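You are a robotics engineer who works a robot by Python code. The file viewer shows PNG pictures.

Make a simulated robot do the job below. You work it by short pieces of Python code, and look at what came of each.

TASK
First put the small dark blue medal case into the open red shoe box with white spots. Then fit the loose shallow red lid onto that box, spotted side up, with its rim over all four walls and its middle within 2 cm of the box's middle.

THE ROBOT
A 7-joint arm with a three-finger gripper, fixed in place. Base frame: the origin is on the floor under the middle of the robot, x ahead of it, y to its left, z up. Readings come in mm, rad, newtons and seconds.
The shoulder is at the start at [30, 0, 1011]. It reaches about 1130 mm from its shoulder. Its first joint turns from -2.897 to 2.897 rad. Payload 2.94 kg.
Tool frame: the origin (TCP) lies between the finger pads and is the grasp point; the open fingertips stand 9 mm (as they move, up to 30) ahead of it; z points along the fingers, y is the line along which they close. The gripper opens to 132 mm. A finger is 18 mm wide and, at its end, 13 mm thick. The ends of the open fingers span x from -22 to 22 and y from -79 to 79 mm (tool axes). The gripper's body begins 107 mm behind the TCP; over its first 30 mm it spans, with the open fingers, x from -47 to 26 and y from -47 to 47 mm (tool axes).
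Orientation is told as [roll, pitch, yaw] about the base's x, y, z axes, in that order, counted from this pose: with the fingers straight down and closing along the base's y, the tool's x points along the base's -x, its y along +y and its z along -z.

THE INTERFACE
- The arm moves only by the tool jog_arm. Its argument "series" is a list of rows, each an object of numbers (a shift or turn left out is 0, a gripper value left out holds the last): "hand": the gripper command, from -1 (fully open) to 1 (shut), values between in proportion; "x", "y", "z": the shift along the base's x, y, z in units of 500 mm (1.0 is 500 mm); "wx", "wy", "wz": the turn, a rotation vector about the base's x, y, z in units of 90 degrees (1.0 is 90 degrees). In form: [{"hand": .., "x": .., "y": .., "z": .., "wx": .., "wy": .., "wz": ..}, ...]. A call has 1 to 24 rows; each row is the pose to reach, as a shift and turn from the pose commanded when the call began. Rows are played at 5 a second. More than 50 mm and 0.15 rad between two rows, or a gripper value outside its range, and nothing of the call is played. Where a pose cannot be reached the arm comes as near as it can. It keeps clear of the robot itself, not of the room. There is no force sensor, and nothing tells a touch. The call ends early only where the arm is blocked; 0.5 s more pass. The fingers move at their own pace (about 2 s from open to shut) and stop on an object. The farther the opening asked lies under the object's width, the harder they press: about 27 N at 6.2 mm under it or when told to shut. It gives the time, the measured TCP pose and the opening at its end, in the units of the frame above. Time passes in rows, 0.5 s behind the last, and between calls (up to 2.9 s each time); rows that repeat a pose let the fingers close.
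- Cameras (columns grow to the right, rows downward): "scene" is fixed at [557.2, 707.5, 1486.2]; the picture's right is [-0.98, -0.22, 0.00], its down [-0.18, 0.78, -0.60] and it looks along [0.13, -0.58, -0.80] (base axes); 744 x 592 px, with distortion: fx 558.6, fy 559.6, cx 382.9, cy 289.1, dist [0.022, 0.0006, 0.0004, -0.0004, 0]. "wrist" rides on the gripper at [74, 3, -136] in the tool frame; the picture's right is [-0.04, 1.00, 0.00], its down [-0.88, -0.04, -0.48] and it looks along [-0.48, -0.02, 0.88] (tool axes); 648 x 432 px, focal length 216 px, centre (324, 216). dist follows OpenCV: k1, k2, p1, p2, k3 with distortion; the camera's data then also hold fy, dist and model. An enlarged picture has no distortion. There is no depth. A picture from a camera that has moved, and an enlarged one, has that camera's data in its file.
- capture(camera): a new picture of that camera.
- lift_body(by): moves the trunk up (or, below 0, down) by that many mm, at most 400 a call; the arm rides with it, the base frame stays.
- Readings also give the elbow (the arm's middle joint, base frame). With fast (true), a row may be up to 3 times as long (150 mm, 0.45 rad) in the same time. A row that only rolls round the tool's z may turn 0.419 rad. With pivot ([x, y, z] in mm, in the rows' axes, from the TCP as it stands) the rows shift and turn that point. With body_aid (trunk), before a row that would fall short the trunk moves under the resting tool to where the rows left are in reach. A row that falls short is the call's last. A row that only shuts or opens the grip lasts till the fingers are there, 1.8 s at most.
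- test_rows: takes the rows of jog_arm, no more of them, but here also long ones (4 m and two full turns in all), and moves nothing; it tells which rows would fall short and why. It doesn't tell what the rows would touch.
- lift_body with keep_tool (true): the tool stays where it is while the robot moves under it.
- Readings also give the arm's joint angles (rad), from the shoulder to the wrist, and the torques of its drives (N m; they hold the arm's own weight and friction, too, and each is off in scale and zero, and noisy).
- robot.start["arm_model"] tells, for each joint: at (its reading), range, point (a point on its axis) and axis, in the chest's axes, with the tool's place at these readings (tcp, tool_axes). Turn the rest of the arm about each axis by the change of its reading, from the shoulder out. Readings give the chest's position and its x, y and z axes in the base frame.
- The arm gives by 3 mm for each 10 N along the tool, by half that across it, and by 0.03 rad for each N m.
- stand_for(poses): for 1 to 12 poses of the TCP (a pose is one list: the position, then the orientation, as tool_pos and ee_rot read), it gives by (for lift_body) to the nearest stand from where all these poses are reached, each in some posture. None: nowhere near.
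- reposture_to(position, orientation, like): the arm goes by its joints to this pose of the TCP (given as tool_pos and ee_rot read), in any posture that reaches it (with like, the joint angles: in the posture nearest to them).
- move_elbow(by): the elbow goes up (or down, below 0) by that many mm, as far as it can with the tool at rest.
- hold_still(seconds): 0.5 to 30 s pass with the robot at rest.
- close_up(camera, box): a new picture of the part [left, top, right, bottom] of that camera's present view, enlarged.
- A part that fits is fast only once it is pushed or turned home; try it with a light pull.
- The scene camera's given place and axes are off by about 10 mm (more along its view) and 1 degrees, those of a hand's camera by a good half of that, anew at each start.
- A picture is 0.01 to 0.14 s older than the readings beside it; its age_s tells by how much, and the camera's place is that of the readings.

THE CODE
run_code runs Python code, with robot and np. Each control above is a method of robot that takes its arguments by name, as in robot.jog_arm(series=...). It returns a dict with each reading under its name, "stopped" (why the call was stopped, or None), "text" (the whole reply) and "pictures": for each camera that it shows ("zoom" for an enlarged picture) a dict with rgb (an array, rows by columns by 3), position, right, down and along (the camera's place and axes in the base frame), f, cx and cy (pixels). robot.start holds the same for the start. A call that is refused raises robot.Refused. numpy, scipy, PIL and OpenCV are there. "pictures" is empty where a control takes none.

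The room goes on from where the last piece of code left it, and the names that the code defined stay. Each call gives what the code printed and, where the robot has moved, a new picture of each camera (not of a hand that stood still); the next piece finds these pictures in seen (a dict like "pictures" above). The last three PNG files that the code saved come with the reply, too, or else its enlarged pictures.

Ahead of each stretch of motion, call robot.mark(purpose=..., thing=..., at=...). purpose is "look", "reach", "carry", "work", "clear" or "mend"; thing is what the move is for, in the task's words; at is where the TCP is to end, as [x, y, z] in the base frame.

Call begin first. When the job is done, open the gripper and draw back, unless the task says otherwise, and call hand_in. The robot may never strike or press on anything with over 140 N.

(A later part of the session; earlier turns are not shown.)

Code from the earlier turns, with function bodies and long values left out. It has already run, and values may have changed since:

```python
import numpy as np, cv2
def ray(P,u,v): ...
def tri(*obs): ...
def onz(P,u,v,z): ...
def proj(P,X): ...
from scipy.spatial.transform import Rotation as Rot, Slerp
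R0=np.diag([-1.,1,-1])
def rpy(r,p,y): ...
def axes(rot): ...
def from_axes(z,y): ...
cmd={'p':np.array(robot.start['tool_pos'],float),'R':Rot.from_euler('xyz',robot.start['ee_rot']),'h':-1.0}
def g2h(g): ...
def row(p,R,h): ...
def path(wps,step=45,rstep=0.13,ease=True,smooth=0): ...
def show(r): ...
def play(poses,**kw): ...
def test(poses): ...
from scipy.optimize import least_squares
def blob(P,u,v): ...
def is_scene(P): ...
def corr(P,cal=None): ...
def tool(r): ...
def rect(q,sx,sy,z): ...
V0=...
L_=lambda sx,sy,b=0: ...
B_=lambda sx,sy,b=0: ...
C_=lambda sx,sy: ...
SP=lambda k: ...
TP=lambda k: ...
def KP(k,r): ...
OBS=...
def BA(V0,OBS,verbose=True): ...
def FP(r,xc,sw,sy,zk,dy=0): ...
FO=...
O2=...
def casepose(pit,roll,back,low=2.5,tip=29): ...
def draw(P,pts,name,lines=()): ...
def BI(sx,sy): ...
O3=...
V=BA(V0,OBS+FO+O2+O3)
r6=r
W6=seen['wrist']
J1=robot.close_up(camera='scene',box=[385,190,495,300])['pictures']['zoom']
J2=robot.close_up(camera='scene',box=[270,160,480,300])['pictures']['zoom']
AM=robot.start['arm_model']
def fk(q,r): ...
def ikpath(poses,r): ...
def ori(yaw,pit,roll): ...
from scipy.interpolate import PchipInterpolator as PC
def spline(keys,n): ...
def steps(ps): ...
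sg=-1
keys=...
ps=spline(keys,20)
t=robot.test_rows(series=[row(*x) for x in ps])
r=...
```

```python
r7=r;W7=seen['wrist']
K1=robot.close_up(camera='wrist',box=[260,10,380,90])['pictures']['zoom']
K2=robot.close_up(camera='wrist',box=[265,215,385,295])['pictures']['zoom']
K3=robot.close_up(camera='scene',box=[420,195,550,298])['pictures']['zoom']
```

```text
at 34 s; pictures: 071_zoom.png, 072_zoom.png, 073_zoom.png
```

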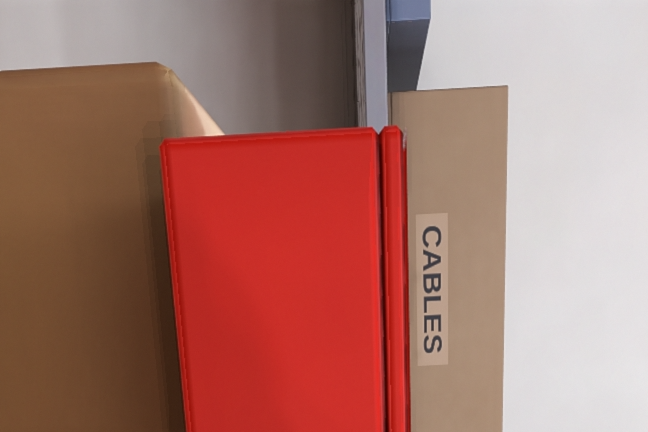

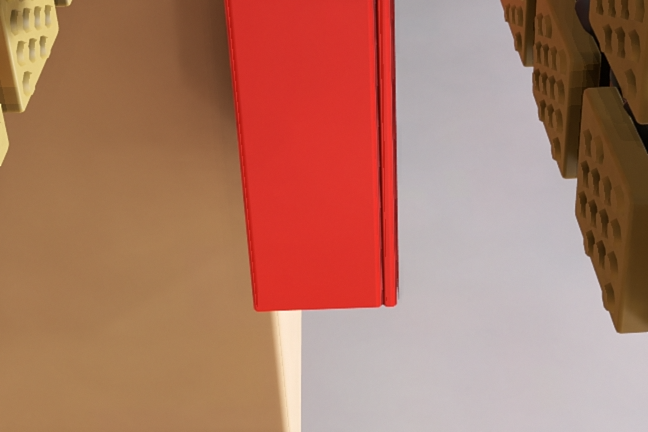

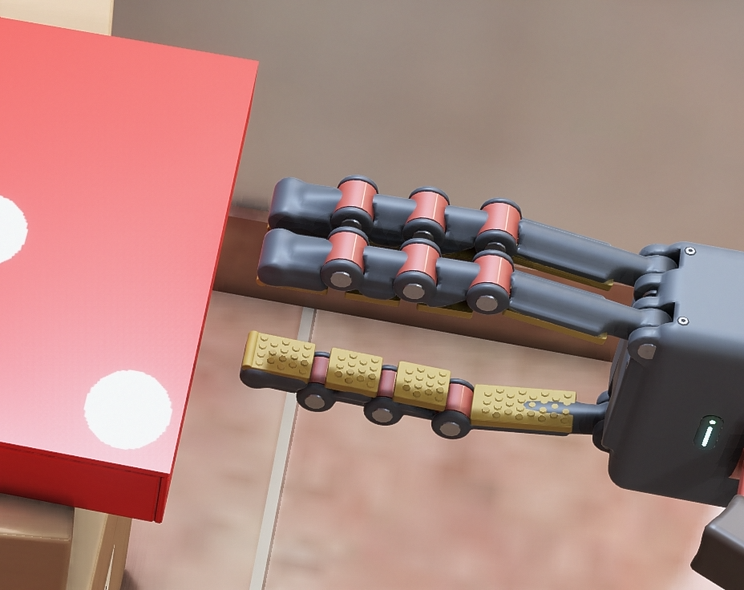

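```python
V0['lid2']=np.array([752,-94,0.])
def L2(sx,sy,b=0): return lambda V:rect(np.r_[V['lid2'],V['lid'][3:5]],sx,sy,V['lid'][5]-b*V['lid'][6])
V0['z3']=np.array([29.])
O4=[(L2(-1,1),K1,402,125,3),(L2(-1,1,1),K1,160,139,3),(L2(-1,-1),K2,397,306,3),(L2(-1,-1,1),K2,254,311,3),
(L2(-1,-1),K3,259,61,1.5),(L2(-1,1),K3,169,474,1.5),(L2(-1,1,1),K3,162,523,1.5),(L2(1,1),J2,88,360,1.5),(L2(1,-1),W6,156,209.5,1),(L2(1,1),W6,498,173,1),
(FP(r7,0,1,-1,'z3'),K3,243,371,2),(FP(r7,0,-1,-1,'z3'),K3,251,331,2)]
V=BA(V0,OBS+FO+O2+O3+O4);CAL={'s':V['s'],'w':V['w']}
p,A=tool(r7)
for sy in(-1,1):
    for b in (0,1): print(sy,b,L2(-1,sy,b)(V),A.T@(L2(-1,sy,b)(V)-p))
```

```text
s [-1.329  9.609 -3.14  -0.001 -0.008 -0.013] +- [1.058 0.907 1.491 0.001 0.001 0.001]
w [ 1.804  8.083  2.983 -0.004  0.003  0.003] +- [0.237 0.319 0.4   0.001 0.001 0.001]
lid [799.134 -93.63    0.002 329.328 209.226 590.283  29.511] +- [0.375 0.409 0.002 0.442 0.464 0.309 0.351]
box [757.075 367.846  -0.005 199.261 318.186 690.746 112.471] +- [0.447 0.381 0.001 0.592 0.787 0.67  2.102]
car [ 798.52  -152.856    0.121  317.509  398.024  560.969] +- [0.594 0.673 0.002 1.031 1.212 0.518]
s1 [ 896.059 -138.704] +- [0.423 0.441]
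s2 [ 821.63  -122.199] +- [0.346 0.411]
s3 [ 745.993 -130.11 ] +- [0.359 0.424]
s5 [653.923 -14.   ] +- [0.665 0.796]
t1 [ 799.1   -355.018] +- [0.411 0.49 ]
t2 [ 848.509 -348.934] +- [0.488 0.493]
pink [380.507 192.941 581.499] +- [1.726 3.271 7.547]
k1 [ -16.965   46.516 -161.309] +- [0.635 5.028 3.794]
k2 [  17.145   45.471 -160.443] +- [0.663 4.364 3.309]
k3 [ -16.741   45.702 -120.237] +- [0.519 4.376 3.574]
k4 [  17.438   43.781 -118.712] +- [0.51  3.878 3.188]
s4 [720.329 -85.948] +- [0.363 0.44 ]
pw [9.02] +- [0.151]
z0 [6.006] +- [0.684]
z1 [20.814] +- [0.609]
z2 [27.677] +- [0.767]
fl [584.846] +- [1.255]
lid2 [751.217 -93.704  -0.002] +- [0.382 0.279 0.001]
z3 [27.179] +- [0.671]
rms 1.1109249667369123 [(55, array([ 4.5, -0. ])), (56, array([ 4.3, -0.1])), (57, array([ 4.7, -0.3])), (58, array([ 3.9, -2.1])), (59, array([ 5.6, -0.2])), (60, array([ 5.3, -2.3])), (61, array([-2.6, -0.9])), (66, array([-1.5,  2.5])), (80, array([-0.7, -3.3])), (84, array([-0.1,  2.5])), (94, array([ 2.1, -0.6])), (108, array([ 0.4, -3.2]))]
-1 0 [ 586.4 -198.1  590.3] [-105.8   15.    44.5]
-1 1 [ 586.4 -198.1  560.8] [-105.7  -14.5   44.6]
1 0 [586.7  11.2 590.3] [103.4  15.4  44.3]
1 1 [586.7  11.2 560.8] [103.5 -14.1  44.4]
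at 34 s; pictures: none, as the robot has not moved
```

```python
Rh=ori(0,90,-90)
ps=[((x,-92,571.3),Rh,g2h(g)) for x,g in [(547,60),(560,54),(568,48),(569,48)]]+[((569,-92,571.3),Rh,g2h(21))]
r=play(ps);r8=r
M1=robot.close_up(camera='wrist',box=[255,130,405,230])['pictures']['zoom']
M2=robot.close_up(camera='scene',box=[420,195,550,298])['pictures']['zoom']
```

```text
t 35.9 stop None pos [569.7, -94.5, 574.6] rot [ 90.4   0.1 -90.2] gap 29.5
 cmd [569.  -92.  571.3] [ 90.   0. -90.] q [0.333, 0.593, 1.606, 1.031, -0.332, -1.667, 1.543] tq [0.81, -22.58, -11.0, -1.85, -0.21, -1.65, -0.19] elbow [293.6, -91.6, 989.5]
at 36 s; pictures: scene, wrist, 075_zoom.png, 076_zoom.png
```

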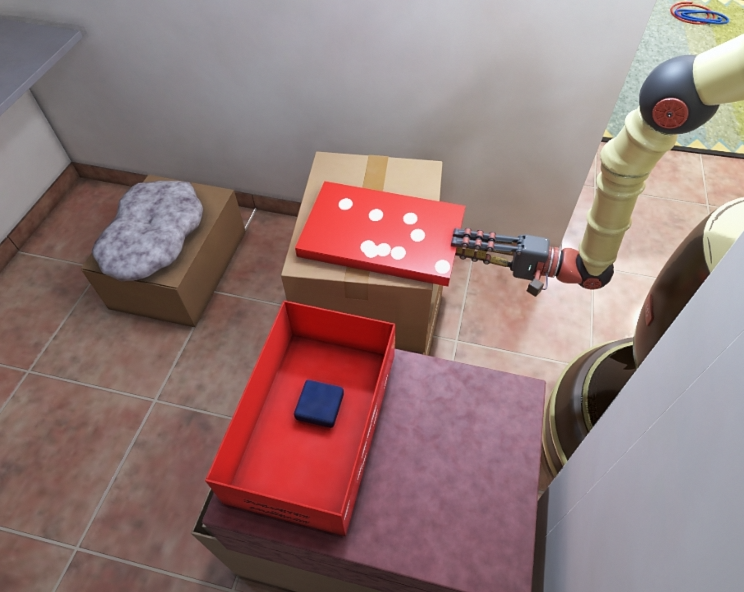

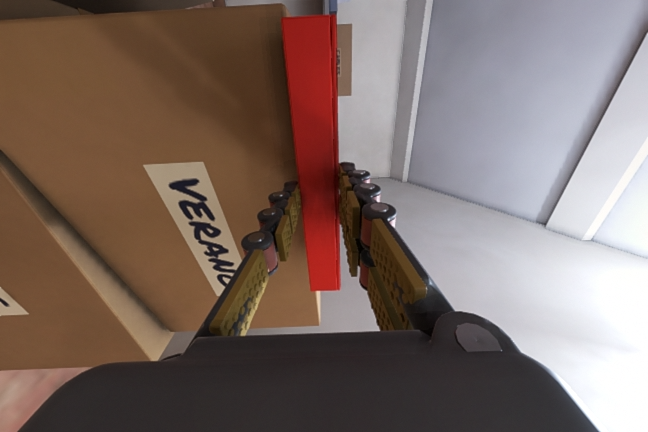

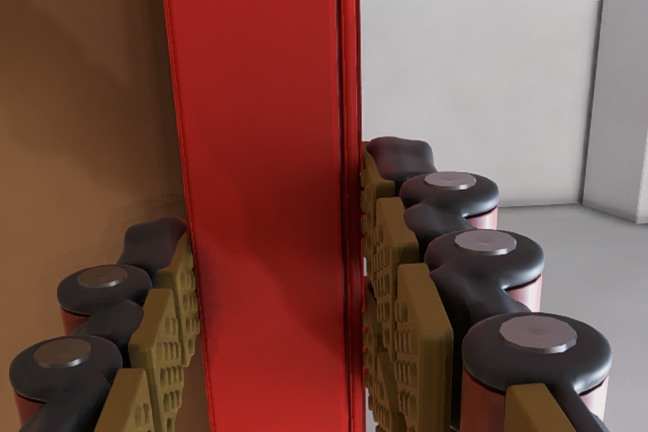

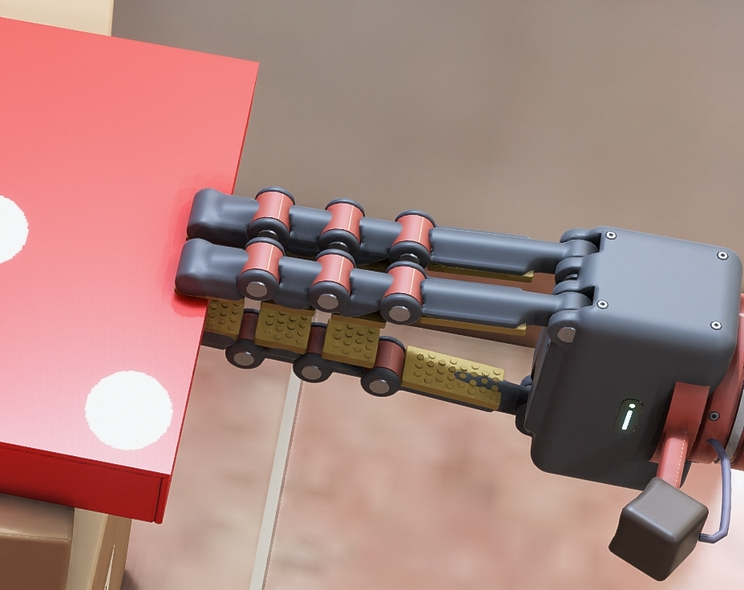

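```python
hl=cmd['h']
robot.mark(purpose='carry',thing='loose shallow red lid',at=[757,187,720])
ps=[((x,-92,z),Rh,hl) for x,z in [(569,577),(569,592),(570,616),(572,642),(574,662),(575,672)]]
r=play(ps);r9=r
N1=robot.close_up(camera='scene',box=[270,140,490,290])['pictures']['zoom']
```

```text
t 37.6 stop None pos [575.8, -93.3, 675.2] rot [ 90.    0.1 -90.3] gap 29.5
 cmd [575. -92. 672.] [ 90.   0. -90.] q [0.325, 0.237, 1.583, 1.346, -0.321, -1.599, 1.564] tq [0.37, -22.28, -15.8, -3.5, -0.15, -2.6, -0.19] elbow [275.5, -83.2, 1089.2]
at 38 s; pictures: scene, wrist, 079_zoom.png
```

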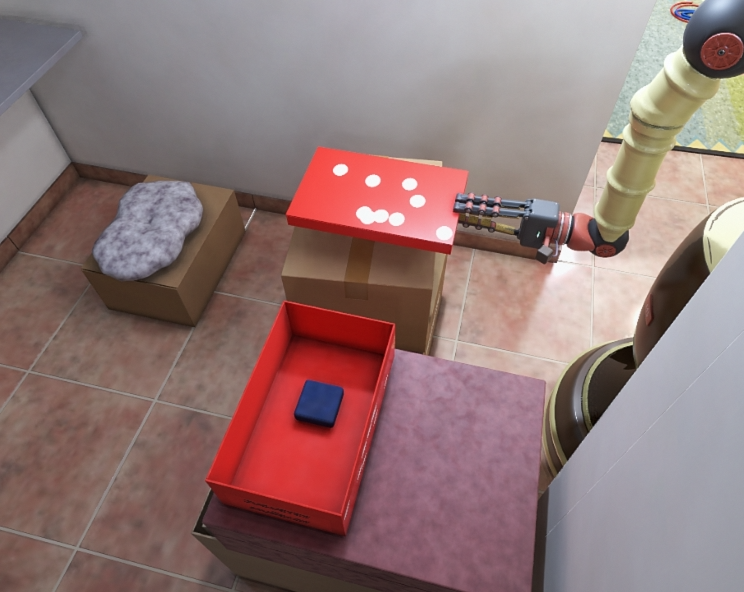

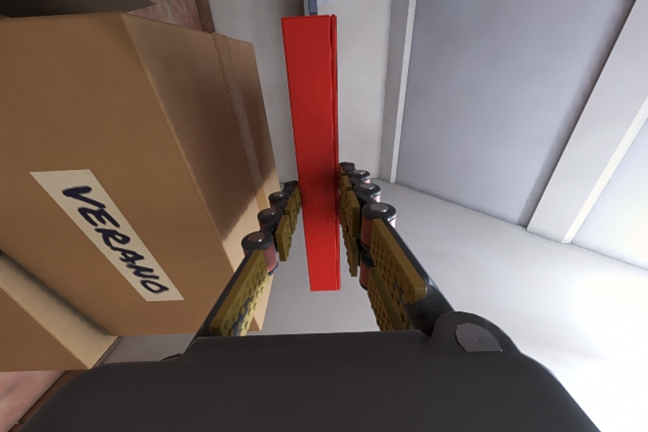

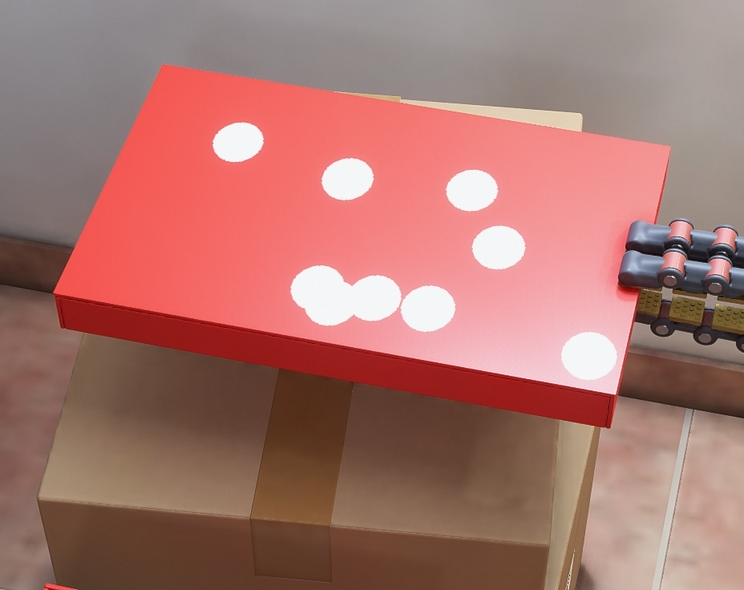

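```python
W9=seen['wrist']
N2=robot.close_up(camera='wrist',box=[250,0,370,80])['pictures']['zoom']
N3=robot.close_up(camera='wrist',box=[265,230,385,310])['pictures']['zoom']
LL,LW,LH=V['lid'][3],V['lid'][4],V['lid'][6]
def LC(sx,sy,b=0): return np.array([sx*LL/2,sy*LW/2,-b*LH])
Rl0=Rot.from_euler('z',V['lid'][2])
SPL={k:Rl0.inv().apply(np.r_[V[k]-V['lid'][:2],0]) for k in ('s1','s2','s3','s4','s5')}
def fitlid(obs,c0,R0_):
    Q=[corr(o[1]) for o in obs]
    def f(x):
        R=Rot.from_rotvec(x[3:])*R0_
        return np.concatenate([(proj(q,x[:3]+R.apply(X))-[u,v])/s for q,(X,P,u,v,s) in zip(Q,obs)])
    s=least_squares(f,np.r_[c0,0,0,0],x_scale=[1,1,1,.005,.005,.005]);R=Rot.from_rotvec(s.x[3:])*R0_
    sd=np.sqrt(np.diag(np.linalg.inv(s.jac.T@s.jac)))
    with np.printoptions(precision=2): print('lid',s.x[:3],R.as_euler('xyz',degrees=True),'sd',sd[:3],np.degrees(sd[3:]),'rms',np.sqrt((s.fun**2).mean()).round(2),'max',np.abs(s.fun).max().round(1))
    return s.x[:3],R
def spots(P,c,R,keys=('s1','s2','s3','s4','s5')):
    out=[]
    for k in keys:
        u,v=proj(corr(P),c+R.apply(SPL[k]));b=blob(P,u,v)
        if b[2]<9000: out.append((SPL[k],P,b[0],b[1],.7))
    return out
ob=[(LC(1,-1),N1,163,65,1),(LC(1,1),N1,54,293,1),(LC(-1,-1),N1,670,146,1),(LC(-1,1),N1,616,395,1),(LC(-1,1,1),N1,610,428,1.5),(LC(1,1,1),N1,62,328,1.5)]
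cl,Rl=fitlid(ob,[757,-93,690],Rot.identity())
```

```text
lid [756.45 -94.53 689.64] [-0.19 -0.08  0.04] sd [0.41 1.34 1.35] [0.23 0.21 0.16] rms 0.38 max 0.6
at 38 s; pictures: 081_zoom.png, 082_zoom.png
```

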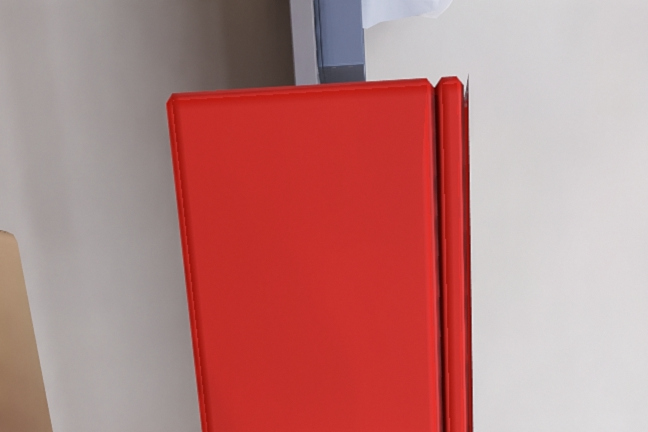

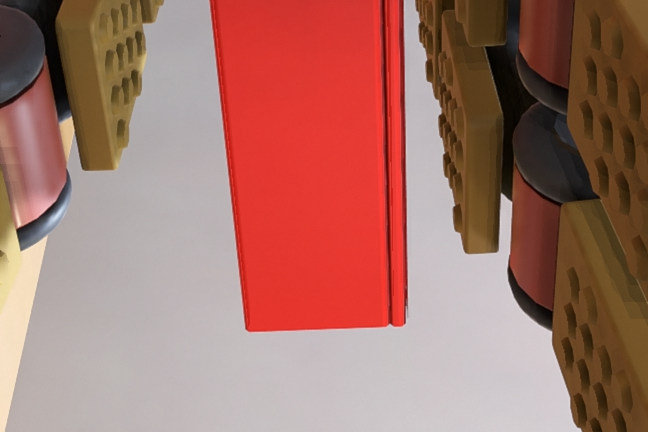

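```python
ob+=[(LC(-1,1),N2,461,76,3),(LC(-1,1,1),N2,166,95,3),(LC(-1,-1),N3,406,326,3),(LC(-1,-1,1),N3,245,331,3)]
cl,Rl=fitlid(ob,cl,Rl)
def inhand(c,R,r):
    p=np.array(r['tool_pos']);Rt=Rot.from_euler('xyz',r['ee_rot']);return Rt.inv().apply(c-p),Rt.inv()*R
ch,Rlh=inhand(cl,Rl,r9);print('in hand',R0@ch)
def hand_for(c,R):
    Rt=R*Rlh.inv();return c-Rt.apply(ch),Rt
bx=V['box'];Rbox=Rot.from_euler('z',bx[2]);cb=np.r_[bx[:2],bx[5]];TH=2.5
FAR=np.array([LL/2-TH,0,-LH])   # far rim's inner lower edge, lid frame
def lid_at(tilt,gap,height,side=0):
    R=Rbox*rpy(0,0,90)*rpy(0,tilt,0)
    return cb+Rbox.apply([side,bx[4]/2+gap,height])-R.apply(FAR),R
c1,R1=lid_at(8,7,11);p1,Rt1=hand_for(c1,R1);print(c1,p1)
offc=np.array([-1,2,-3.])
K=np.array([(0,*cl,0,0),(3,757,-50,745,9,0),(8,757,130,790,43,0),(12,757,290,790,74,2.5),(15,c1[0],c1[1]-8,c1[2]+18,88,6.5),(16.5,*c1,90+np.degrees(bx[2]),8)])
f=PC(K[:,0],K[:,1:],axis=0);n=20;w=np.ones(n);w[0]=w[-1]=.4;w[1]=w[-2]=.8;s=np.cumsum(w)/w.sum()*16.5
ps=[]
for v in f(s):
    R=rpy(0,0,v[3])*rpy(0,v[4],0);p,Rt=hand_for(v[:3],R);ps.append((p+offc,Rt,hl))
    cs=[v[:3]+R.apply(LC(a,b,1)) for a in(-1,1) for b in(-1,1)]
    print(p,'maxy',round(max(x[1] for x in cs)),'minz',round(min(x[2] for x in cs)))
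print(steps(ps))
with np.printoptions(precision=2): print(ikpath(ps,r9)[::3])
t=robot.test_rows(series=[row(*x) for x in ps]);print(t['text'])
if 'every row' in t['text']: r=play(ps)
```

```text
lid [755.66 -93.65 689.63] [-0.26 -0.37 -0.02] sd [0.25 0.32 0.42] [0.11 0.15 0.13] rms 1.23 max 2.6
in hand [  0.6  14.4 179.9]
[757.1 377.5 753.5] [755.8 197.4 765.4]
[575.9 -92.5 684.2] maxy 16 minz 668
[576.5 -89.9 699.3] maxy 28 minz 683
[577.5 -85.  716.3] maxy 50 minz 700
[579.  -78.8 730.1] maxy 75 minz 714
[581.3 -70.4 741.4] maxy 107 minz 725
[585.8 -58.2 752.6] maxy 148 minz 736
[593.  -42.9 762.6] maxy 194 minz 746
[603.  -25.3 770.6] maxy 243 minz 754
[615.3  -6.3 775.6] maxy 289 minz 759
[629.2  13.  776.8] maxy 330 minz 760
[646.1  34.9 777.7] maxy 371 minz 760
[665.6  59.8 779.4] maxy 410 minz 758
[685.7  86.5 781.7] maxy 444 minz 756
[704.  112.3 784.2] maxy 471 minz 754
[720.  137.4 785.5] maxy 495 minz 749
[735.3 163.2 784.2] maxy 515 minz 740
[746.9 183.3 780.9] maxy 530 minz 729
[752.7 192.6 776. ] maxy 535 minz 718
[755.4 196.7 769.4] maxy 537 minz 707
[755.8 197.4 765.4] maxy 537 minz 701
(np.float64(33.4592009905763), 0.13205745334005667)
[[ 0.31  0.22  1.58  1.36 -0.32 -1.58  1.57]
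 [ 0.38  0.1   1.52  1.47 -0.52 -1.52  1.6 ]
 [ 0.44  0.08  1.44  1.46 -0.86 -1.46  1.69]
 [ 0.4   0.22  1.32  1.29 -1.19 -1.44  1.87]
 [ 0.27  0.47  1.12  1.02 -1.47 -1.47  2.1 ]
 [ 0.14  0.73  0.9   0.78 -1.65 -1.52  2.31]
 [ 0.09  0.88  0.78  0.65 -1.73 -1.53  2.4 ]]
every row is in reach
t 42.0 stop None pos [756.9, 198.1, 765.0] rot [81.6 -0.1 -0.7] gap 29.5
 cmd [754.8 199.4 762.4] [81.6  0.3 -0.6] q [0.094, 0.862, 0.764, 0.693, -1.733, -1.531, 2.382] tq [-0.06, -40.51, -23.96, -10.41, 1.58, -1.67, -0.13] elbow [422.9, -38.7, 1062.1]
at 42 s; pictures: scene, wrist
```

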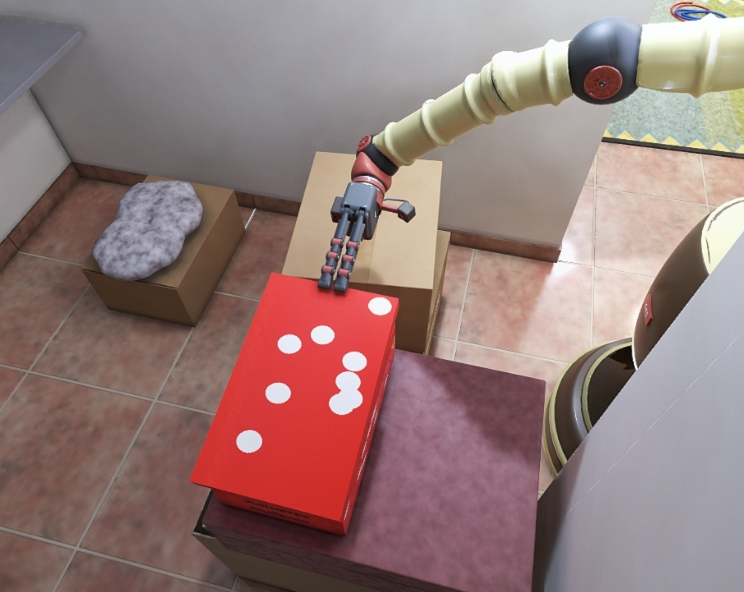

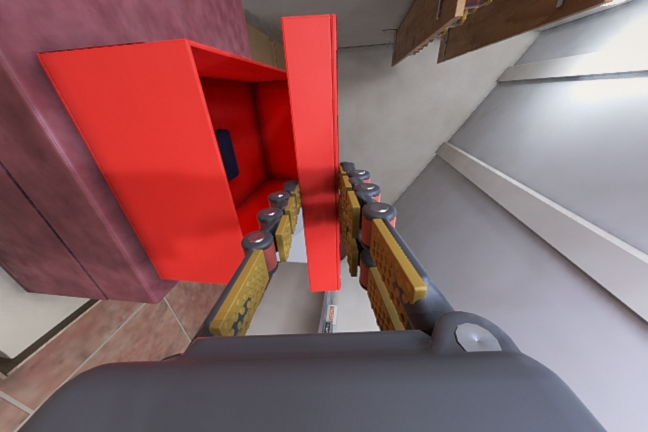

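```python
r10=r;W10=seen['wrist']
P1=robot.close_up(camera='scene',box=[180,430,370,550])['pictures']['zoom']
P2=robot.close_up(camera='scene',box=[255,255,415,382])['pictures']['zoom']
P3=robot.close_up(camera='wrist',box=[165,0,345,120])['pictures']['zoom']
P4=robot.close_up(camera='wrist',box=[265,230,385,310])['pictures']['zoom'] if False else None
```

```text
at 42 s; pictures: 086_zoom.png, 087_zoom.png, 088_zoom.png
```

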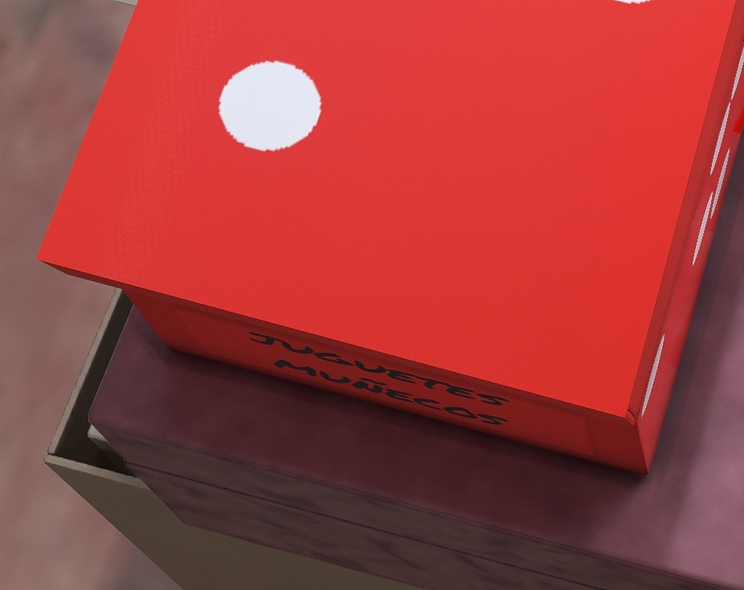

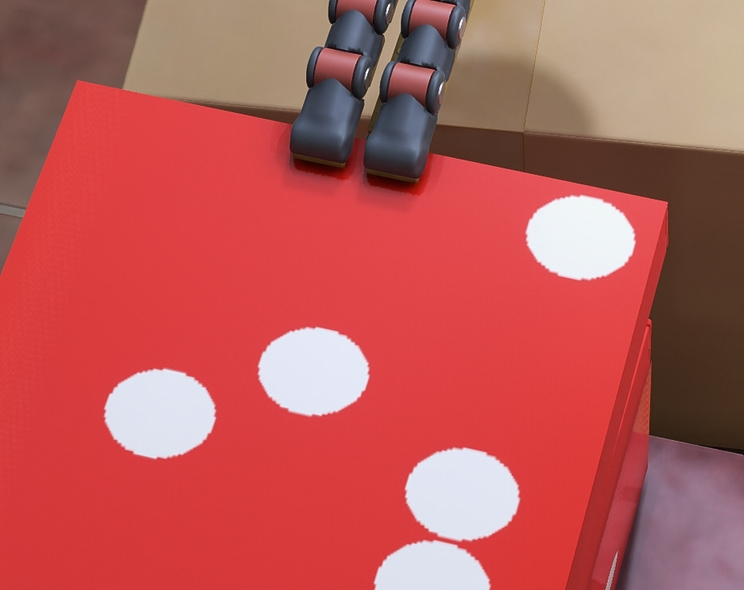

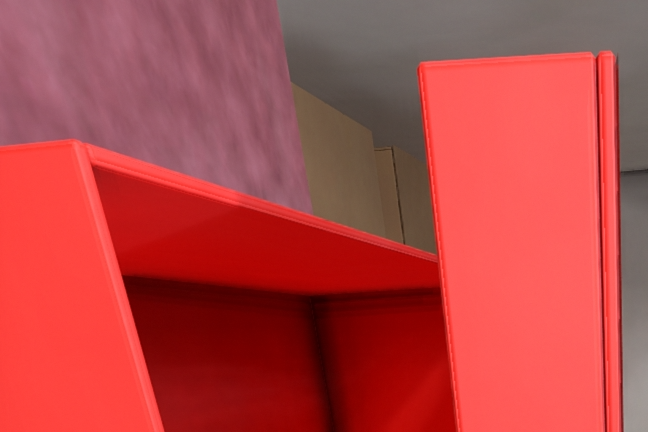

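```python
def LP(key,sx,sy,b=0):
    return lambda V:V[key][:3]+Rot.from_euler('xyz',V[key][3:]).apply([sx*V['lid'][3]/2,sy*V['lid'][4]/2,-b*V['lid'][6]])
def LS(key,k):
    return lambda V:V[key][:3]+Rot.from_euler('xyz',V[key][3:]).apply(Rot.from_euler('z',-V['lid'][2]).apply(np.r_[V[k]-V['lid'][:2],0]))
V0=dict(V);V0['h1']=np.r_[cl,0,0,0];V0['h2']=np.r_[c1,0,np.radians(8),np.pi/2]
def sb(key,k,P,u,v,s=.8):
    b=blob(P,u,v);return (LS(key,k),P,b[0],b[1],s)
O5=[(LP('h1',1,-1),N1,163,65,1),(LP('h1',1,1),N1,54,293,1),(LP('h1',-1,-1),N1,670,146,1),(LP('h1',-1,1),N1,616,395,1),(LP('h1',-1,1,1),N1,610,428,1.5),(LP('h1',1,1,1),N1,62,328,1.5),
(LP('h1',-1,1),N2,461,76,3),(LP('h1',-1,1,1),N2,166,95,3),(LP('h1',-1,-1),N3,406,326,3),(LP('h1',-1,-1,1),N3,245,331,3),
sb('h1','s1',N1,237,142),sb('h1','s2',N1,347,178),sb('h1','s3',N1,471,190),sb('h1','s4',N1,498,247),
(LP('h2',1,-1),P1,37.5,259,1),(LP('h2',1,1),P1,627,417.5,1.5),(LP('h2',-1,-1),P2,77,80,1),(LP('h2',-1,1),P2,668,202,1),
sb('h2','s1',P1,270,105),sb('h2','s3',P2,160,413),sb('h2','s4',P2,313,371),sb('h2','s5',P2,581,237),
(LP('h2',-1,1),P3,615,50.5,2),(LP('h2',-1,1,1),P3,417,62,2),(LP('h2',-1,-1),W10,340.2,290.3,.7),(LP('h2',-1,-1,1),W10,310.4,291.3,.7),
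(B_(-1,-1),P3,80,139,2),(B_(-1,-1,1),W10,37,54,1),(B_(1,-1,1),W10,161,279,1),(B_(-1,1,1),P1,647,474,2),(B_(-1,-1),P2,651,319,2)]
ALL=OBS+FO+O2+O3+O4+O5
V=BA(V0,ALL);CAL={'s':V['s'],'w':V['w']}
def report(c,R):
    bx=V['box'];Rb_=Rot.from_euler('z',bx[2]);cb=np.r_[bx[:2],bx[5]]
    print('box half',bx[3]/2,bx[4]/2,'lid rpy',R.as_euler('xyz',degrees=True))
    for sx in (1,-1):
        for sy in (-1,1):
            X=Rb_.inv().apply(c+R.apply([sx*(V['lid'][3]/2-TH),sy*(V['lid'][4]/2-TH),-V['lid'][6]])-cb)
            print('far' if sx>0 else 'near','+x' if sy<0 else '-x','gap side',round(abs(X[0])-bx[3]/2,1),'gap end',round(abs(X[1])-bx[4]/2,1),'height',round(X[2],1))
report(V['h2'][:3],Rot.from_euler('xyz',V['h2'][3:]))
```

```text
s [-2.608  9.79  -4.224 -0.001 -0.007 -0.013] +- [0.84  0.785 1.055 0.001 0.001 0.001]
w [ 1.764  7.754  2.492 -0.004  0.004  0.004] +- [0.242 0.292 0.286 0.001 0.001 0.001]
lid [798.713 -92.928   0.    329.612 209.543 590.426  29.69 ] +- [0.301 0.304 0.001 0.374 0.342 0.254 0.217]
box [757.388 368.878  -0.006 199.055 318.204 691.385 109.194] +- [0.337 0.32  0.001 0.44  0.524 0.328 0.862]
car [ 798.335 -152.429    0.12   317.794  398.161  560.871] +- [0.584 0.659 0.002 1.018 1.211 0.493]
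s1 [ 895.84  -138.112] +- [0.337 0.351]
s2 [ 821.467 -121.704] +- [0.317 0.356]
s3 [ 745.679 -129.759] +- [0.3   0.316]
s5 [653.453 -12.829] +- [0.435 0.422]
t1 [ 798.671 -354.846] +- [0.403 0.497]
t2 [ 848.125 -348.775] +- [0.483 0.493]
pink [380.26  193.549 580.693] +- [1.711 3.254 7.518]
k1 [ -17.102   45.637 -160.366] +- [0.617 4.998 3.813]
k2 [  17.151   44.583 -159.474] +- [0.661 4.313 3.299]
k3 [ -16.734   44.722 -119.1  ] +- [0.495 4.328 3.581]
k4 [  17.545   42.84  -117.575] +- [0.506 3.838 3.191]
s4 [720.191 -85.26 ] +- [0.309 0.333]
pw [9.089] +- [0.152]
z0 [6.502] +- [0.634]
z1 [21.18] +- [0.589]
z2 [28.074] +- [0.755]
fl [584.983] +- [1.023]
lid2 [751.044 -93.434  -0.002] +- [0.328 0.25  0.001]
z3 [26.911] +- [0.64]
h1 [755.96  -93.479 689.492  -0.004  -0.005  -0.002] +- [0.361 0.4   0.461 0.002 0.003 0.002]
h2 [757.794 380.096 752.344  -0.004   0.15    1.561] +- [0.359 0.411 0.85  0.002 0.005 0.002]
rms 4.473949578390813 [(55, array([3.4, 0.1])), (56, array([ 3.2, -0. ])), (57, array([ 3.7, -0.6])), (58, array([ 3. , -2.2])), (59, array([ 6.1, -0.1])), (60, array([ 5.8, -2.1])), (61, array([-3.5, -0.7])), (62, array([-2.3,  1.1])), (63, array([-2.4,  0.8])), (64, array([-2.7, -0.2])), (66, array([-1.3,  2.9])), (80, array([-1.1, -3.1])), (84, array([-0. ,  2.7])), (87, array([1.3, 2.1])), (88, array([0.5, 2.1])), (94, array([ 2.2, -0.4])), (108, array([ 0.5, -3.9])), (112, array([0.8, 2.1])), (118, array([-0.1, -2.1])), (123, array([  2.8, -72.7]))]
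box half 99.52768313931792 159.10186237718685 lid rpy [-0.2  8.6 89.4]
far +x gap side 3.8 gap end 7.8 height 7.7
far -x gap side 1.7 gap end 8.5 height 6.9
near +x gap side 2.6 gap end -5.1 height 56.3
near -x gap side 2.9 gap end -5.7 height 55.5
at 42 s; pictures: none, as the robot has not moved
```

```python
ALL=[o for i,o in enumerate(ALL) if i!=123]
V=BA(dict(V),ALL,verbose=False);CAL={'s':V['s'],'w':V['w']}
cl,Rl=V['h2'][:3].copy(),Rot.from_euler('xyz',V['h2'][3:]);report(cl,Rl)
LL,LW,LH=V['lid'][3],V['lid'][4],V['lid'][6];FAR=np.array([LL/2-TH,0,-LH])
bx=V['box'];Rbox=Rot.from_euler('z',bx[2]);cb=np.r_[bx[:2],bx[5]]
SPL={k:Rot.from_euler('z',-V['lid'][2]).apply(np.r_[V[k]-V['lid'][:2],0]) for k in ('s1','s2','s3','s4','s5')}
def move_lid(cl,Rl,c,R):
    D=R*Rl.inv();return c+D.apply(cmd['p']-cl),D*cmd['R'],hl
ps=[move_lid(cl,Rl,*lid_at(*a)) for a in [(8.4,7.5,4),(8.2,7,-1),(8,6.3,-7),(7.8,5.5,-13),(7.7,5,-16)]]
for x in ps: print(x[0],x[1].as_euler('xyz',degrees=True))
r=play(ps);r11=r;W11=seen['wrist']
Q1=robot.close_up(camera='scene',box=[180,430,370,550])['pictures']['zoom']
Q2=robot.close_up(camera='scene',box=[255,265,415,392])['pictures']['zoom']
Q3=robot.close_up(camera='wrist',box=[185,0,365,120])['pictures']['zoom']
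```

```text
box half 99.53309095740488 159.0970293095596 lid rpy [-0.2  8.7 89.4]
far +x gap side 3.9 gap end 7.7 height 7.5
far -x gap side 1.6 gap end 8.5 height 6.7
near +x gap side 2.5 gap end -5.1 height 56.4
near -x gap side 3.0 gap end -5.8 height 55.5
[755.2 198.5 757.9] [81.9  0.5 -0.4]
[755.1 197.8 751.7] [82.1  0.5 -0.4]
[755.1 196.9 744.5] [82.3  0.5 -0.4]
[755.1 195.9 737.3] [82.5  0.5 -0.4]
[755.1 195.3 733.7] [82.6  0.5 -0.4]
t 43.9 stop None pos [755.2, 193.4, 735.8] rot [82.4  0.5 -0.6] gap 29.5
 cmd [755.1 195.3 733.7] [82.6  0.5 -0.4] q [0.101, 0.934, 0.747, 0.667, -1.728, -1.543, 2.365] tq [0.8, -42.31, -23.26, -9.8, 1.65, -1.77, -0.2] elbow [424.7, -41.0, 1036.7]
at 44 s; pictures: scene, wrist, 090_zoom.png, 091_zoom.png, 092_zoom.png
```

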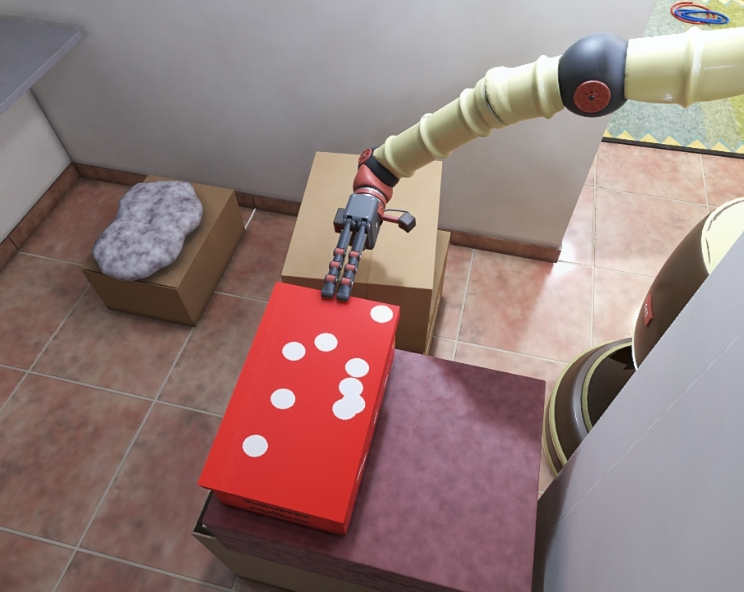

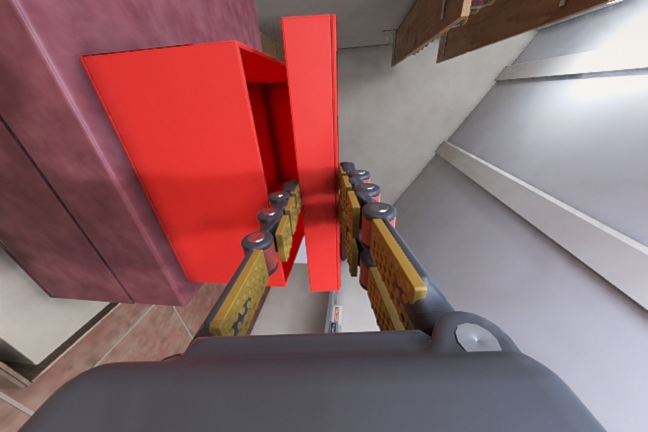

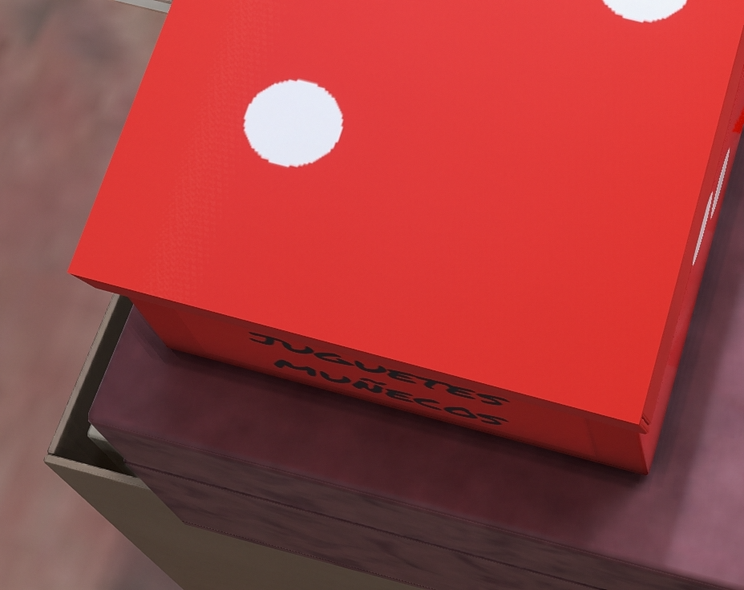

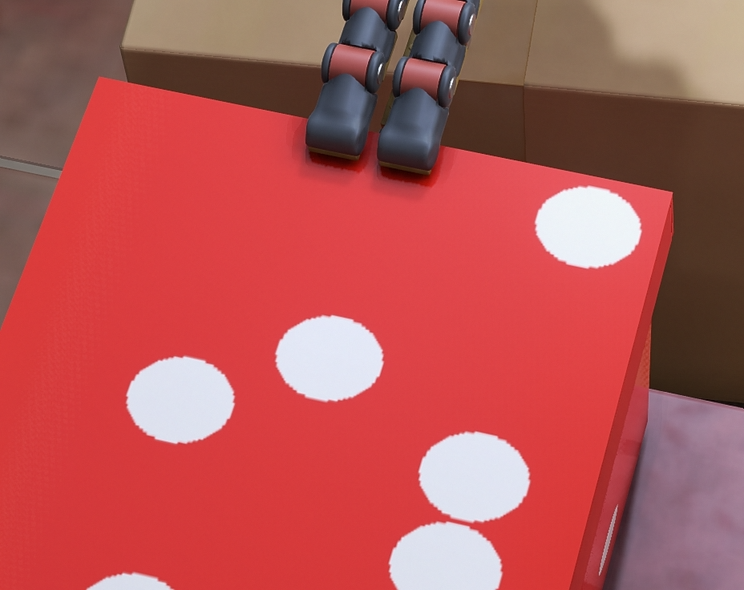

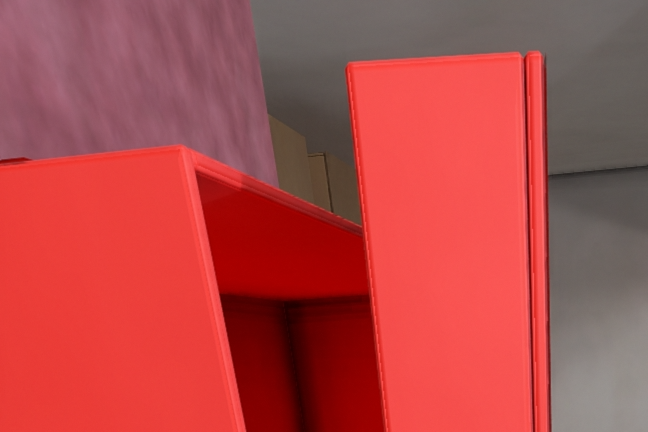

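```python
V0=dict(V);V0['h3']=np.r_[lid_at(7.7,5,-16)[0],0,np.radians(7.7),np.pi/2]
O6=[(LP('h3',1,-1),Q1,69,274,1),(LP('h3',1,1),Q1,640,423.5,1.5),(LP('h3',-1,-1),Q2,99,77,1),(LP('h3',-1,1),Q2,672,192,1),
sb('h3','s1',Q1,293,123),sb('h3','s3',Q2,180,400),sb('h3','s4',Q2,329,358),sb('h3','s5',Q2,588,227),
(LP('h3',-1,1),Q3,543,50.5,2),(LP('h3',-1,1,1),Q3,345,62,2),(LP('h3',-1,-1),W11,340.2,290.3,.7),(LP('h3',-1,-1,1),W11,310.4,291.3,.7),
(B_(-1,-1),Q3,184,144,2),(B_(-1,-1,1),W11,81,57,1),(B_(1,-1,1),W11,188,282,1),(B_(1,-1),W11,285.5,287,.8)]
V=BA(V0,ALL+O6,verbose=False);CAL={'s':V['s'],'w':V['w']}
cl,Rl=V['h3'][:3].copy(),Rot.from_euler('xyz',V['h3'][3:]);report(cl,Rl);print(V['box'])
bx=V['box'];Rbox=Rot.from_euler('z',bx[2]);cb=np.r_[bx[:2],bx[5]]
p,A=tool(r11)
print('lid near lower edge in tool',A.T@(cl+Rl.apply([-LL/2,0,-LH])-p))
for nm,X in dict(padtip=[0,-14.75,29],under_tip=[0,-27.75,29],under_mid=[0,-27.75,15],joint=[0,-33,2]).items():
    Y=Rbox.inv().apply(p+A@X-cb);print(nm,'past wall outer',round(Y[1]+bx[4]/2,1),'over wall top',round(Y[2],1))
Q4=robot.close_up(camera='wrist',box=[240,160,345,230])['pictures']['zoom']
draw(Q4,[p+A@[9,-14.75,28],p+A@[9,-27.75,28],p+A@[9,-27.75,15],p+A@[9,-33,2]],'chk.png',[(B_(-1,-1)(V),B_(1,-1)(V))])
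```

```text
box half 99.76965965790856 159.23947501918136 lid rpy [-2.3  8.9 89.5]
far +x gap side 1.2 gap end 4.2 height -15.0
far -x gap side 3.2 gap end 3.4 height -23.1
near +x gap side 0.5 gap end -1.8 height 35.1
near -x gap side 4.0 gap end -1.0 height 27.0
[757.8 368.7  -0.  199.5 318.5 691.1 106.3]
lid near lower edge in tool [  0.3 -11.2  16.7]
padtip past wall outer 10.8 over wall top 26.2
under_tip past wall outer 9.1 over wall top 13.4
under_mid past wall outer -4.8 over wall top 15.2
joint past wall outer -18.4 over wall top 11.7
at 44 s; pictures: chk.png
```

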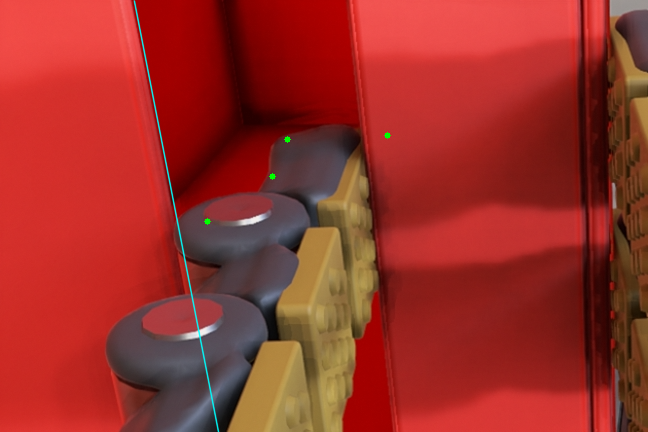

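```python
for o in O6: print((proj(corr(o[1]),o[0](V))-o[2:4]).round(1),np.round(o[2:4],1))
print(V['h3'],V['lid'])
```

```text
[-0.3 -0.7] [ 69 274]
[2.8 3.4] [640.  423.5]
[ -2.6 -10.3] [99 77]
[1.  2.5] [672 192]
[0.5 0.7] [293.3 123.2]
[ 0.1 -1.5] [180.5 400. ]
[ 0.9 -0.4] [329.5 358.5]
[0.9 1. ] [588.3 227.2]
[1.2 0.6] [543.   50.5]
[ 2.5 12.3] [345  62]
[-21.5  -0.5] [340.2 290.3]
[-21.2   0.6] [310.4 291.3]
[8.7 5. ] [184 144]
[-43.2  -4.7] [81 57]
[-24.5  -2.9] [188 282]
[-30.2  -0.5] [285.5 287. ]
[755.2 375.8 726.4  -0.    0.2   1.6] [798.9 -92.9  -0.  329.7 209.2 590.4  29.7]
at 44 s; pictures: none, as the robot has not moved
```

```python
old=W11;W11=seen['wrist'];print(old['position'],W11['position'],Q3['position'])
O6=[(o[0],W11 if o[1] is old else o[1],*o[2:]) for o in O6]
V=BA(V0,ALL+O6,verbose=False);CAL={'s':V['s'],'w':V['w']}
for o in O6: print((proj(corr(o[1]),o[0](V))-o[2:4]).round(1),end=' ')
cl,Rl=V['h3'][:3].copy(),Rot.from_euler('xyz',V['h3'][3:]);report(cl,Rl);print(V['box'])
bx=V['box'];Rbox=Rot.from_euler('z',bx[2]);cb=np.r_[bx[:2],bx[5]]
p,A=tool(r11)
print('lid near lower edge in tool',A.T@(cl+Rl.apply([-LL/2,0,-LH])-p))
for nm,X in dict(padtip=[0,-14.75,29],under_tip=[0,-27.75,29],under_mid=[0,-27.75,15],joint=[0,-36,2]).items():
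    Y=Rbox.inv().apply(p+A@X-cb);print(nm,'past wall outer',round(Y[1]+bx[4]/2,1),'over wall top',round(Y[2],1))
draw(Q4,[p+A@[9,-14.75,28],p+A@[9,-27.75,28],p+A@[9,-27.75,15],p+A@[9,-36,2]],'chk.png',[(B_(-1,-1)(V),B_(1,-1)(V))])
```

```text
[680.7  65.6 788.7] [678.7  60.  757.1] [678.7  60.  757.1]
[-0.1 -1.2] [ 0.5 -0.4] [0.4 0.9] [0.2 0.6] [ 0.3 -0.2] [0.7 0.2] [0.9 0.2] [0.4 0.5] [1.  2.5] [1.3 2.9] [0.2 0.6] [0.4 0.7] [6.6 2.9] [0.1 0.2] [ 1.6 -0.7] [0.4 0.1] box half 99.63781341866067 159.24332314345594 lid rpy [ 0.4  7.7 89.6]
far +x gap side 0.8 gap end 4.1 height -17.9
far -x gap side 4.5 gap end 4.6 height -16.4
near +x gap side 0.4 gap end -0.8 height 25.7
near -x gap side 4.9 gap end -1.2 height 27.2
[757.2 368.8  -0.  199.3 318.5 690.7 108.9]
lid near lower edge in tool [  1.2 -16.2  17.1]
padtip past wall outer 10.6 over wall top 26.7
under_tip past wall outer 8.9 over wall top 13.8
under_mid past wall outer -5.0 over wall top 15.6
joint past wall outer -19.0 over wall top 9.2
at 44 s; pictures: chk.png
```

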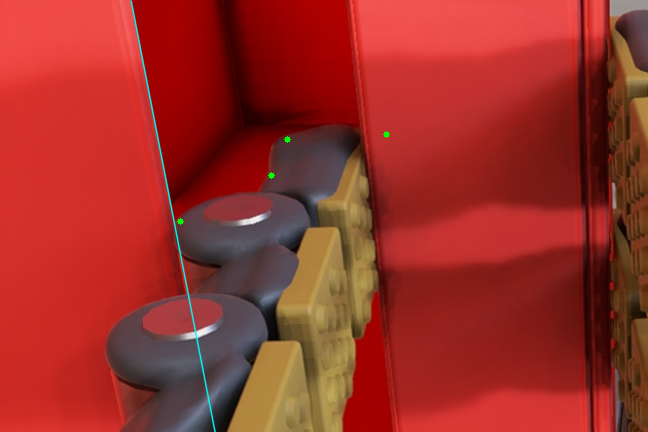

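```python
p0=cmd['p'].copy();Rt=cmd['R']
ps=[(p0+[.7,-1.5,-3],Rt,hl),(p0+[1.4,-3.5,-6],Rt,hl),(p0+[1.5,-4.5,-6.5],Rt,hl),(p0+[1.5,-4.5,-6.5],Rt,g2h(36))]
r=play(ps);r12=r
T1=robot.close_up(camera='scene',box=[180,430,370,550])['pictures']['zoom']
T2=robot.close_up(camera='wrist',box=[200,0,380,120])['pictures']['zoom']
T3=robot.close_up(camera='wrist',box=[245,150,395,300])['pictures']['zoom']
```

```text
t 45.4 stop None pos [757.7, 190.5, 728.9] rot [82.5  0.7 -0.3] gap 35.8
 cmd [756.6 190.8 727.2] [82.6  0.5 -0.4] q [0.105, 0.963, 0.73, 0.649, -1.733, -1.55, 2.37] tq [0.49, -42.11, -23.15, -9.74, 1.51, -1.69, -0.2] elbow [427.4, -44.5, 1030.3]
at 45 s; pictures: scene, wrist, 096_zoom.png, 097_zoom.png, 098_zoom.png
```

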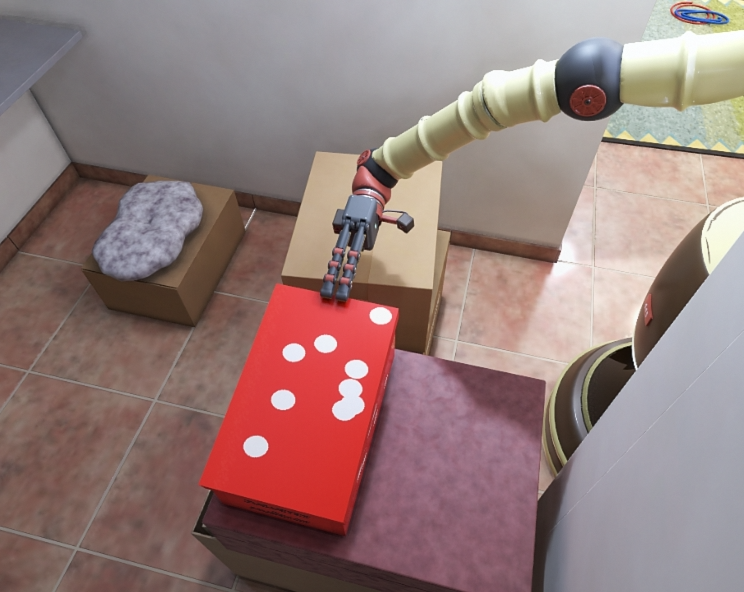

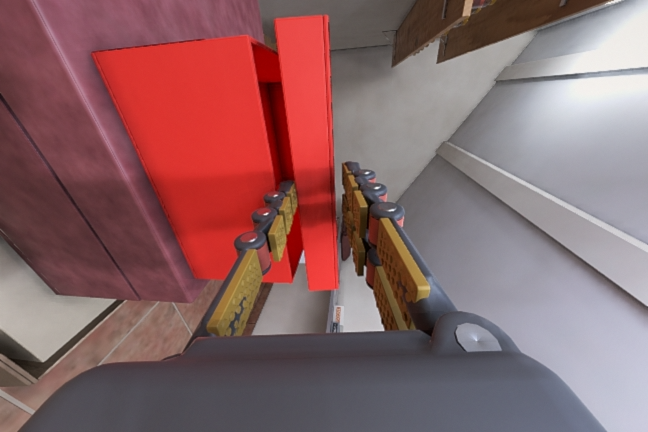

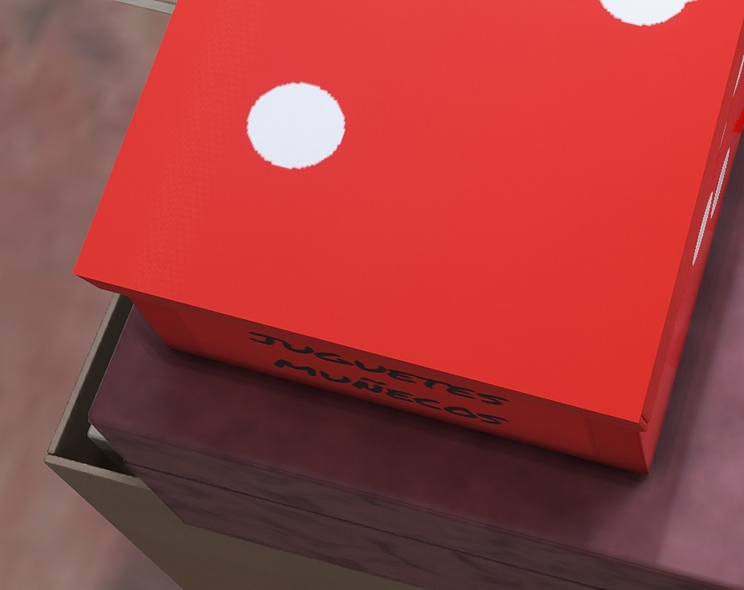

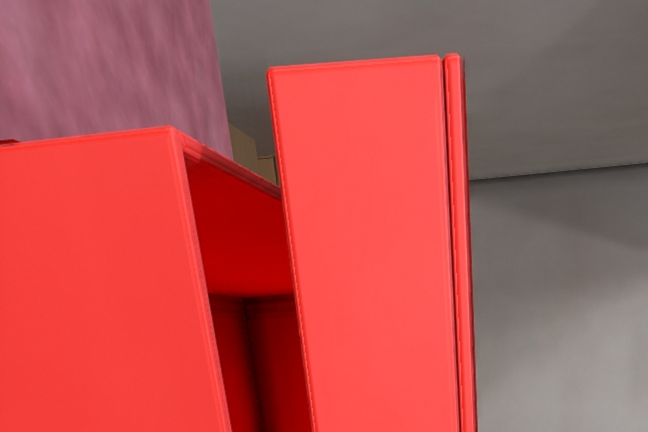

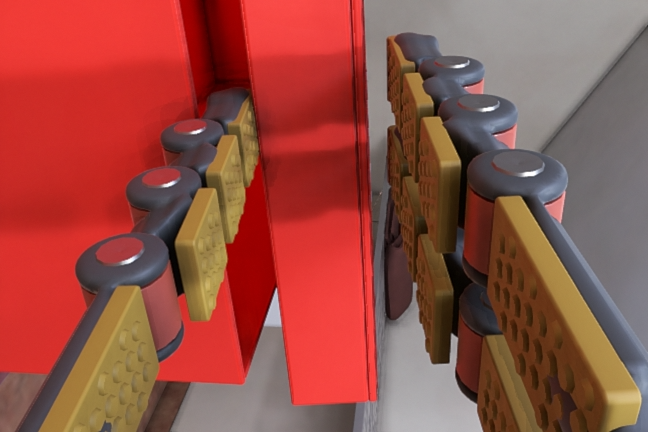

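```python
W12=seen['wrist']
T4=robot.close_up(camera='scene',box=[255,265,415,392])['pictures']['zoom']
V0=dict(V);V0['h4']=V['h3'].copy()+[1.5,-4,-7,0,0,0]
def sb2(key,k,P):
    u,v=proj(corr(P),LS(key,k)(V0));return sb(key,k,P,u,v)
O7=[(LP('h4',1,-1),T1,74,274,1),(LP('h4',1,1),T1,640,422.5,1.5),sb2('h4','s1',T1),sb2('h4','s3',T4),sb2('h4','s4',T4),sb2('h4','s5',T4),
(LP('h4',-1,1),T2,460,53,2),(LP('h4',-1,1,1),T2,266,67,2),(LP('h4',-1,-1),T3,377,401,2),(LP('h4',-1,-1,1),T3,291,405,2),
(B_(-1,-1),T2,173,125,2),(B_(1,-1),T3,245,384,2)]
V=BA(V0,ALL+O6+O7,verbose=False);CAL={'s':V['s'],'w':V['w']}
for o in O7: print((proj(corr(o[1]),o[0](V))-o[2:4]).round(1),end=' ')
cl,Rl=V['h4'][:3].copy(),Rot.from_euler('xyz',V['h4'][3:]);report(cl,Rl);print(V['box'])
bx=V['box'];Rbox=Rot.from_euler('z',bx[2]);cb=np.r_[bx[:2],bx[5]]
p,A=tool(r12);g=17.9
print('lid near lower edge in tool',A.T@(cl+Rl.apply([-LL/2,0,-LH])-p))
for nm,X in dict(padtip=[0,-g,29.5],under_tip=[0,-g-13,29.5],joint=[0,-g-21,2]).items():
    Y=Rbox.inv().apply(p+A@X-cb);print(nm,'past wall outer',round(Y[1]+bx[4]/2,1),'over wall top',round(Y[2],1))
```

```text
[-0.6  0.1] [ 0.3 -0.4] [-0.1 -0.1] [0.7 0.3] [0.9 0.1] [0.7 0.3] [1.3 1.3] [0.1 1.7] [-0.6  2.3] [0.7 2.1] [1.3 4.9] [-1.3  2.5] box half 99.64464187083442 159.2347414230126 lid rpy [ 0.   7.6 89.7]
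far +x gap side 2.2 gap end 2.5 height -25.5
far -x gap side 3.0 gap end 2.3 height -25.4
near +x gap side 2.6 gap end 0.9 height 17.2
near -x gap side 2.6 gap end 1.1 height 17.4
[756.9 368.9  -0.  199.3 318.5 690.7 108.8]
lid near lower edge in tool [  1.6 -18.4  18.2]
padtip past wall outer 7.8 over wall top 16.7
under_tip past wall outer 6.1 over wall top 3.8
joint past wall outer -22.2 over wall top -0.6
at 45 s; pictures: 100_zoom.png
```

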